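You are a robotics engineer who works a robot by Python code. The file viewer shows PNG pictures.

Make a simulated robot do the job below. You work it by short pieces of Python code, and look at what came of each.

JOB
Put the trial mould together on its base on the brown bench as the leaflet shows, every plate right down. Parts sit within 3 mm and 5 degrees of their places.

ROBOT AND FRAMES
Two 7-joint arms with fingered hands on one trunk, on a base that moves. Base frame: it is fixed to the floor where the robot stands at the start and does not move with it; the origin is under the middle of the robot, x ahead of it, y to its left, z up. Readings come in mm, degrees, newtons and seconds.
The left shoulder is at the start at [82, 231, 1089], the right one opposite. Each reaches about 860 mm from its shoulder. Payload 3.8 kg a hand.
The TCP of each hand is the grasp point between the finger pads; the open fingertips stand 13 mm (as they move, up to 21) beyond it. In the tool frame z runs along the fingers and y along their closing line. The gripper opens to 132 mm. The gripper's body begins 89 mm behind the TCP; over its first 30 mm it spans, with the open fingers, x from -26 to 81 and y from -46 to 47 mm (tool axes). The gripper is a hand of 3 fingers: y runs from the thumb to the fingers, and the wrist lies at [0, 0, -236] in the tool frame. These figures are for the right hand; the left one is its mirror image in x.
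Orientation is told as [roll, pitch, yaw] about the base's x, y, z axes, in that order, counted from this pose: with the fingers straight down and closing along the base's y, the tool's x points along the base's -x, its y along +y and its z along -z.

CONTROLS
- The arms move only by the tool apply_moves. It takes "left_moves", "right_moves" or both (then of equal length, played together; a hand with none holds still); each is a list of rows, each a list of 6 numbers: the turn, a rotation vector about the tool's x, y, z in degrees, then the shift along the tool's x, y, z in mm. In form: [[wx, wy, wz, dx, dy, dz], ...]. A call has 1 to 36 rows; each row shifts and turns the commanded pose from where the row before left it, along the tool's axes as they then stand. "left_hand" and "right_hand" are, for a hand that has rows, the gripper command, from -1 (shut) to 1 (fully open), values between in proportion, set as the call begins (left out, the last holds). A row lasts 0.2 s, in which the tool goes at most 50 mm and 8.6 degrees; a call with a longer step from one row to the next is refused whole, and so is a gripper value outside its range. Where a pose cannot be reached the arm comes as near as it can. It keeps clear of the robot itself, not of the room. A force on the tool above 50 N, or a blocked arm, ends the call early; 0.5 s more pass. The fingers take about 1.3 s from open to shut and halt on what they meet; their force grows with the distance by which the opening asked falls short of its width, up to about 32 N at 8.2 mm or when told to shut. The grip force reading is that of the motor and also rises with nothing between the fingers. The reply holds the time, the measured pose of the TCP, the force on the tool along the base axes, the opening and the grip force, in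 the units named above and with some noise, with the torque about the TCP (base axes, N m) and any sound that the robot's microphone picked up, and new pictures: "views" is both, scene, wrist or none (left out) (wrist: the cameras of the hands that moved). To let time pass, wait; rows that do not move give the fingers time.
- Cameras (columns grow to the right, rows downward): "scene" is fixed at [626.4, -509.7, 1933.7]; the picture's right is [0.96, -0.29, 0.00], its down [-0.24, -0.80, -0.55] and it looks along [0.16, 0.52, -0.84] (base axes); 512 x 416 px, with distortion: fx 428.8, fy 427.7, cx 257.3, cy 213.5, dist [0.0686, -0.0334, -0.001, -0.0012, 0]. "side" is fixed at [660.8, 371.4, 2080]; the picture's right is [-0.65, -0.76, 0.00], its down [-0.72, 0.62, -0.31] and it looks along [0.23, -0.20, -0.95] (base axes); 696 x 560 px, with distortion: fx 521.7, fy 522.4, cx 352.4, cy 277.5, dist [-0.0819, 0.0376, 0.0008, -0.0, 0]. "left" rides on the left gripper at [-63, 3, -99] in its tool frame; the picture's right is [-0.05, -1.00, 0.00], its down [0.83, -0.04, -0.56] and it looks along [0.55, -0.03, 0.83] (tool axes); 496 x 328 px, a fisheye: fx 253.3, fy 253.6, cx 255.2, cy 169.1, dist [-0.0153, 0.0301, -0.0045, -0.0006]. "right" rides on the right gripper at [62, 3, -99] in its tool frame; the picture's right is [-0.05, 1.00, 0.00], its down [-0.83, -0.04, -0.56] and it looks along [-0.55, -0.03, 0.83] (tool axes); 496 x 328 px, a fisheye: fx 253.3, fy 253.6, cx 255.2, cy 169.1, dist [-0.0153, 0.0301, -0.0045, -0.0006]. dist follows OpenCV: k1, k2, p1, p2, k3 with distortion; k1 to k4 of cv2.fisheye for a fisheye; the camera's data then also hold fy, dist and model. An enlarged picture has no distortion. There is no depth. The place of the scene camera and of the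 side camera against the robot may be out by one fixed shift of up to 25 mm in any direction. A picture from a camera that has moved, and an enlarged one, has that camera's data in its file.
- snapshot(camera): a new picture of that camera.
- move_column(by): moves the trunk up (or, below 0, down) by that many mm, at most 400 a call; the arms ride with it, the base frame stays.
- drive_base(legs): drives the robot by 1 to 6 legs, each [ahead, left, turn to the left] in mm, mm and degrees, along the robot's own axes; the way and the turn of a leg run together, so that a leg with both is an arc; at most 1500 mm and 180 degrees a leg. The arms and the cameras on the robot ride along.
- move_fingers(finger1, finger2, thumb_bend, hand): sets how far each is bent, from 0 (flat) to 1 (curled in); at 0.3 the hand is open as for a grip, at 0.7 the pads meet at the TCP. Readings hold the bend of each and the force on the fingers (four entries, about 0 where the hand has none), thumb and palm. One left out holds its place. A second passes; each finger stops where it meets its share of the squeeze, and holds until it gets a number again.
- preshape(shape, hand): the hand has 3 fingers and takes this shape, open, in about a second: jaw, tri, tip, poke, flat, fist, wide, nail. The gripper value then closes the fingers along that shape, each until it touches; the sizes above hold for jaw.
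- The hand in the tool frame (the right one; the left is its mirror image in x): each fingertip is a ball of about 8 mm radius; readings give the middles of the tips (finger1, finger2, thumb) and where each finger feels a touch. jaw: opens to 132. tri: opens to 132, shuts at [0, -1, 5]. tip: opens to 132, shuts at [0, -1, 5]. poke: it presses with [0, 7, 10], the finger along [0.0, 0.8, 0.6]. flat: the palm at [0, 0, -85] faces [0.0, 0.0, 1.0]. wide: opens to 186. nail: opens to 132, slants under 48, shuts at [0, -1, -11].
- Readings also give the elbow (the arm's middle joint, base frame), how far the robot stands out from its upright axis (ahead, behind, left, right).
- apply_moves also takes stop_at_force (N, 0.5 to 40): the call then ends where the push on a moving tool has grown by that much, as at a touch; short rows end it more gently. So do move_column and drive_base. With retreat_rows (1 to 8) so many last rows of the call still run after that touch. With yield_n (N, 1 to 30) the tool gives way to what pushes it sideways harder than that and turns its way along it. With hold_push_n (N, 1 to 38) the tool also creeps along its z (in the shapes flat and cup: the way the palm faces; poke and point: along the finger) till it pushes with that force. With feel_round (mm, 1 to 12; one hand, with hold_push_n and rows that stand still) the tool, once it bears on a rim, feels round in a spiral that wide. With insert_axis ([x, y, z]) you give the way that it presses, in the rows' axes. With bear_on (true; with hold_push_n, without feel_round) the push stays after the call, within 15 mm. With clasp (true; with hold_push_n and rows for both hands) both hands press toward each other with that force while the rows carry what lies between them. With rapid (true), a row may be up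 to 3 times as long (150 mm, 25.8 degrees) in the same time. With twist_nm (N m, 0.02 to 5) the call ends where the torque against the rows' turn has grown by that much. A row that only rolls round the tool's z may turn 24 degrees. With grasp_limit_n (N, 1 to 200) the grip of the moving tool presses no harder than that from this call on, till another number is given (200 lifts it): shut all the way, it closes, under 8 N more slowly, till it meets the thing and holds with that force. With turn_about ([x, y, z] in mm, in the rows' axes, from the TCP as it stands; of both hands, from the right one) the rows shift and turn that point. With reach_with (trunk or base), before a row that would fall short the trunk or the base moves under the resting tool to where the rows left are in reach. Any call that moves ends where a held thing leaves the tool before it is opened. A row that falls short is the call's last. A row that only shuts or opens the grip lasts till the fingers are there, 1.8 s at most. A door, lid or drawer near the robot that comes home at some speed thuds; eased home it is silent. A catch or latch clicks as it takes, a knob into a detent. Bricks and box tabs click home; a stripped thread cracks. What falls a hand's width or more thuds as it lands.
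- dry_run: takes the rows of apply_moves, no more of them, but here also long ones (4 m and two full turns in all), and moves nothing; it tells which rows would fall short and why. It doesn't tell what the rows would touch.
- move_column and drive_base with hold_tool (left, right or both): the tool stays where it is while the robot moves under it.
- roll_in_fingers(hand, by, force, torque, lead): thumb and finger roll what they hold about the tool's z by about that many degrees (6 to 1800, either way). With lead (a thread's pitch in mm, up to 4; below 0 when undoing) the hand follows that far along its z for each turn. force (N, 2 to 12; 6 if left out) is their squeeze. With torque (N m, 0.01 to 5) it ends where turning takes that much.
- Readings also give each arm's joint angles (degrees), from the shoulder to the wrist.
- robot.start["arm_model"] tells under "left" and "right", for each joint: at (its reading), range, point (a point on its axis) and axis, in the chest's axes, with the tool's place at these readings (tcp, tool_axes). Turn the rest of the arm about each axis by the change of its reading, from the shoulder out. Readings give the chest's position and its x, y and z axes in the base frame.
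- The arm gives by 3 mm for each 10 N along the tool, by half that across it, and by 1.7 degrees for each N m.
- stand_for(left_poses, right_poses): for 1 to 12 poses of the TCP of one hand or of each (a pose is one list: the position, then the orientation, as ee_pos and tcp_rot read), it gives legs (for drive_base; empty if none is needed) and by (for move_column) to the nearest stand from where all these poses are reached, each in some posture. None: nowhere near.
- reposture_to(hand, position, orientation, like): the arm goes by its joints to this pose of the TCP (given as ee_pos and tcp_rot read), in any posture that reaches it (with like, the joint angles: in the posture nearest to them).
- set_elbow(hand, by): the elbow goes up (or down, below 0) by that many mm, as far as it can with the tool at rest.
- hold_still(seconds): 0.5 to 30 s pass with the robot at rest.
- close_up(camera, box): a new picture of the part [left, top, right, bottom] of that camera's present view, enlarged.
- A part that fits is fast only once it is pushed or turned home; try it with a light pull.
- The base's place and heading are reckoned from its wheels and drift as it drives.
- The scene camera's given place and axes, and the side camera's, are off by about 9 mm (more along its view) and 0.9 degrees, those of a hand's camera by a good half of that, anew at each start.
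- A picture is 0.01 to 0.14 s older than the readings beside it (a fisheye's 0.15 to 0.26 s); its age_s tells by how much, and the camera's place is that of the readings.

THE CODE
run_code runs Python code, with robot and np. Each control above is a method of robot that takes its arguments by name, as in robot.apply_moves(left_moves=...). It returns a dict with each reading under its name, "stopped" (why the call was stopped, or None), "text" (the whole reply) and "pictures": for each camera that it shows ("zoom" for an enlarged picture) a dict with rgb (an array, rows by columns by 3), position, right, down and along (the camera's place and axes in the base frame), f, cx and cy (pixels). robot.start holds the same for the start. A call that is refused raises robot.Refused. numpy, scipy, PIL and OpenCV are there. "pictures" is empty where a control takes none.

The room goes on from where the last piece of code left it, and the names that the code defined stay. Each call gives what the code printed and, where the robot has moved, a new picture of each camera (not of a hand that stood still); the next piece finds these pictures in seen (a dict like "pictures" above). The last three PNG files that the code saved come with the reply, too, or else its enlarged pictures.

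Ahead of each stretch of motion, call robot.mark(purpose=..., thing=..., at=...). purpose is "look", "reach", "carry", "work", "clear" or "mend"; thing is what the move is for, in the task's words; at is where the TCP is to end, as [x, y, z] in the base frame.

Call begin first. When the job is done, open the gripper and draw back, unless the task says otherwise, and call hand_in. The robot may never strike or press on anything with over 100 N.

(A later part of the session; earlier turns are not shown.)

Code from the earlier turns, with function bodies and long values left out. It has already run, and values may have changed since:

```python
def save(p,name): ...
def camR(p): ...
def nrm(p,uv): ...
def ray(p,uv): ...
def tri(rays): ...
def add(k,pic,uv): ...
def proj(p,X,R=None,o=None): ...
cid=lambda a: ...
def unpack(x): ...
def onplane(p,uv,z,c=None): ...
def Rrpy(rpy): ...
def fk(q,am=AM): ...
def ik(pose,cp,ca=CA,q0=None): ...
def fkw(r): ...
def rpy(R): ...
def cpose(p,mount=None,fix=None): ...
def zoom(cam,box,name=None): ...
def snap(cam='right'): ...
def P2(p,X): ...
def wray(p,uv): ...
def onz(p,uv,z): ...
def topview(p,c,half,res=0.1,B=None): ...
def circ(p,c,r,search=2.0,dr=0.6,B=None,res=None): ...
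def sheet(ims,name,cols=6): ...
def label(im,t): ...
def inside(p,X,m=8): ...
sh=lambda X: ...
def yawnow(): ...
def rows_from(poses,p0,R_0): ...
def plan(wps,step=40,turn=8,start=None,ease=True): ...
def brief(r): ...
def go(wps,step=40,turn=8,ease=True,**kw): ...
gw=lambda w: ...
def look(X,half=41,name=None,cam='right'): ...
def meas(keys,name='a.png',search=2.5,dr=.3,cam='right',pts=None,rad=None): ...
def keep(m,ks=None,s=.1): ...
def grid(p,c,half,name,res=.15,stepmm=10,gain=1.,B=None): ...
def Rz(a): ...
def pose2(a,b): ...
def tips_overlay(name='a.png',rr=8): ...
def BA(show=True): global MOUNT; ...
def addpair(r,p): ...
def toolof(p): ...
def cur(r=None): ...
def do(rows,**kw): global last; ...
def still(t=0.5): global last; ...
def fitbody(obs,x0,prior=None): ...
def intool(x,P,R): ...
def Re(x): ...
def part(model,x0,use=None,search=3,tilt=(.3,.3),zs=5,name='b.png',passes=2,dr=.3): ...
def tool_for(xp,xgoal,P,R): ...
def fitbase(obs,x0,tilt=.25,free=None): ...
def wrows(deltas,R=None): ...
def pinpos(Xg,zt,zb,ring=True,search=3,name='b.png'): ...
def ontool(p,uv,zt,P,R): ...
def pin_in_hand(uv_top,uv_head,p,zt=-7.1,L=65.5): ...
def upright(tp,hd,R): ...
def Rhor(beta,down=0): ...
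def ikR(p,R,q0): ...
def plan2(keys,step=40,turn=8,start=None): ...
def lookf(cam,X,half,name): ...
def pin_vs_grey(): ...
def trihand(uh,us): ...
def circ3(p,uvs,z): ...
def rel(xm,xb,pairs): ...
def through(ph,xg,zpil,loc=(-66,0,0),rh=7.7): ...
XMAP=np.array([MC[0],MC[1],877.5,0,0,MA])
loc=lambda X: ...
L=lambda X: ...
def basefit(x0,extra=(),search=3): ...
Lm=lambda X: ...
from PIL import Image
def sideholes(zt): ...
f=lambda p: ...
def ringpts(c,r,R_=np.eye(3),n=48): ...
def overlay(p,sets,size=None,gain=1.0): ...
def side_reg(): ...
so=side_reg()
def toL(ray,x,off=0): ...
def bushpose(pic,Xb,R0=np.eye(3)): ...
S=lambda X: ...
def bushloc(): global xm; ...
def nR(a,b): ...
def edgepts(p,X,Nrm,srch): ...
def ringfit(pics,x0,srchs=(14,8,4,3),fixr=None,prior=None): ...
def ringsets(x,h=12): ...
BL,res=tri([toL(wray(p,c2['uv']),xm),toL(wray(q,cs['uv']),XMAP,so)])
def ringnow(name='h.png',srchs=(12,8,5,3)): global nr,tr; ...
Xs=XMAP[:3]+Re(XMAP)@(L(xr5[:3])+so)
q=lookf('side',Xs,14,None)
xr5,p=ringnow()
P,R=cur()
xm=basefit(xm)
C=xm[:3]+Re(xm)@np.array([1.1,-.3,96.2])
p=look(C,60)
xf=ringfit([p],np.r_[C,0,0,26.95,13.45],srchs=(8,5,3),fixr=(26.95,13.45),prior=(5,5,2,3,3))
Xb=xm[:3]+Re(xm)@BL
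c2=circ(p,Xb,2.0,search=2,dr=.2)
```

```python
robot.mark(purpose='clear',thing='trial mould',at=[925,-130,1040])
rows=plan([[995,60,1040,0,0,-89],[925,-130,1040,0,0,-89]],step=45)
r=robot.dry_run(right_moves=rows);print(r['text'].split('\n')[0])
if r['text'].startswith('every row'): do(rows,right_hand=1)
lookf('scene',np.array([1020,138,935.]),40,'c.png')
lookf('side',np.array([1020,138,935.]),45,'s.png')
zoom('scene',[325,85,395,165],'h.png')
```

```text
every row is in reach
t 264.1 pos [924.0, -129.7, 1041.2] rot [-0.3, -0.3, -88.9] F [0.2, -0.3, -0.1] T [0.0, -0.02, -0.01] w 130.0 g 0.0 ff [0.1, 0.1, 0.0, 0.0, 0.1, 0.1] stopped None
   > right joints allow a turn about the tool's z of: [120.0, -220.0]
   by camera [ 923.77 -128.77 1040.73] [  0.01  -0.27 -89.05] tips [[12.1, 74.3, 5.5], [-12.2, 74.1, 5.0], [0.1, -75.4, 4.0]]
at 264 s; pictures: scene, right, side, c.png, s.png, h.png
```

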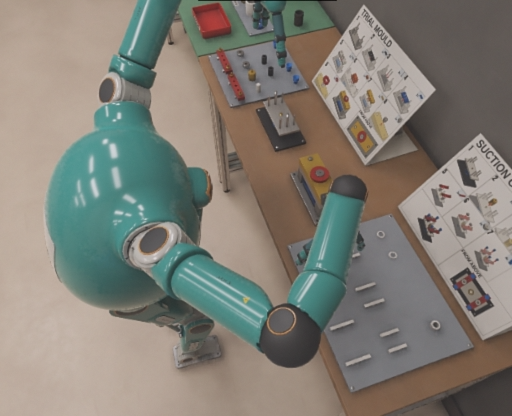

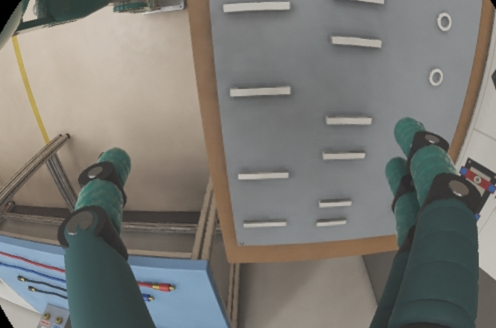

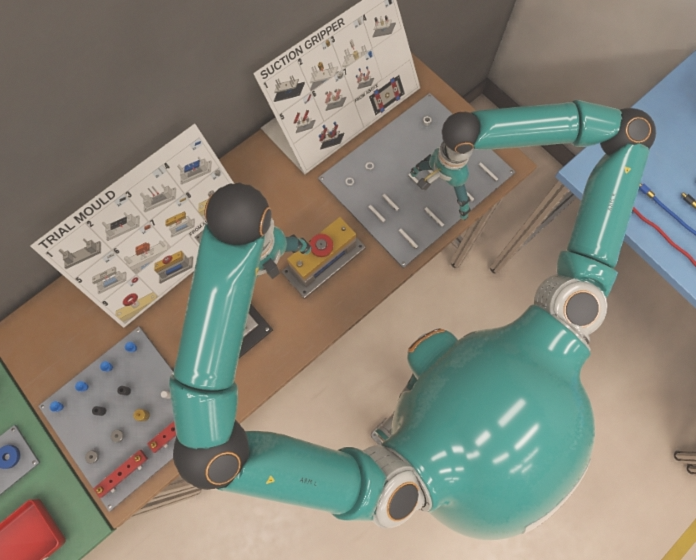

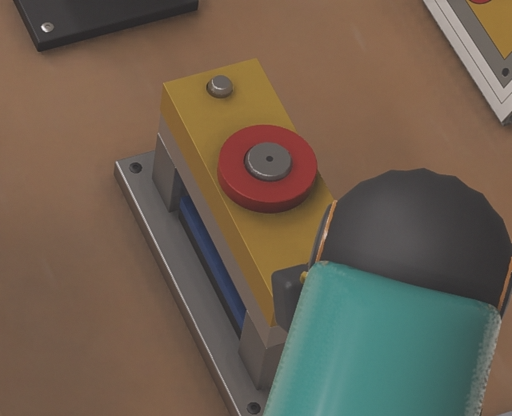

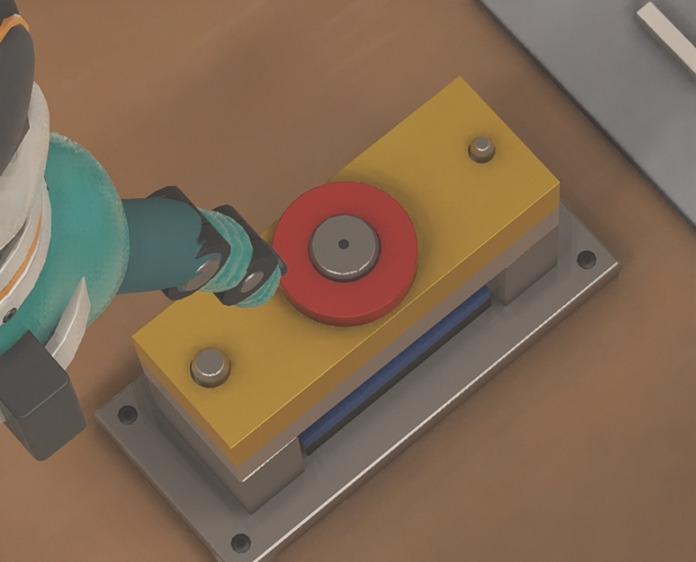

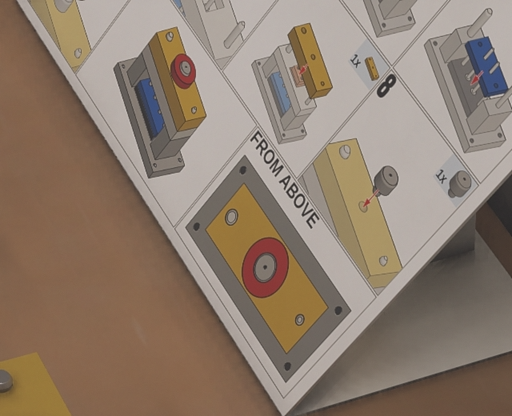

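```python
lookf('side',np.array([992,138,915.]),22,'s.png')
lookf('scene',np.array([992,160,925.]),18,'c.png')
try:
    s=snap('left');print(P2(s,np.array([1020,138,935.])));look(np.array([1020,138,935.]),60,'h.png',cam='left')
except Exception as e: print(e)
```

```text
'left'
at 264 s; pictures: s.png, c.png
```

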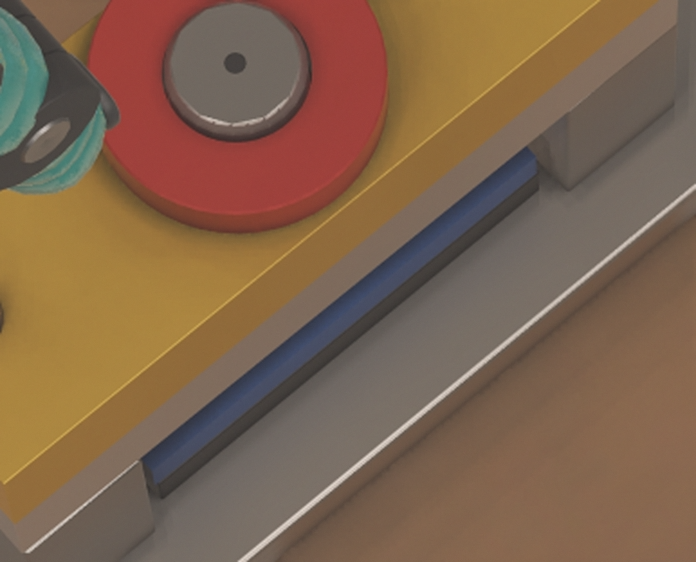

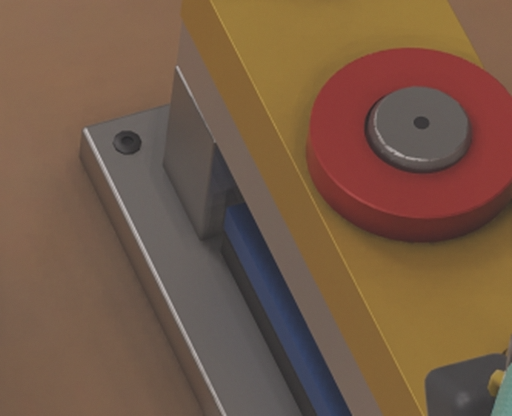

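Request:
hand_in()

```text
Handed in.
```

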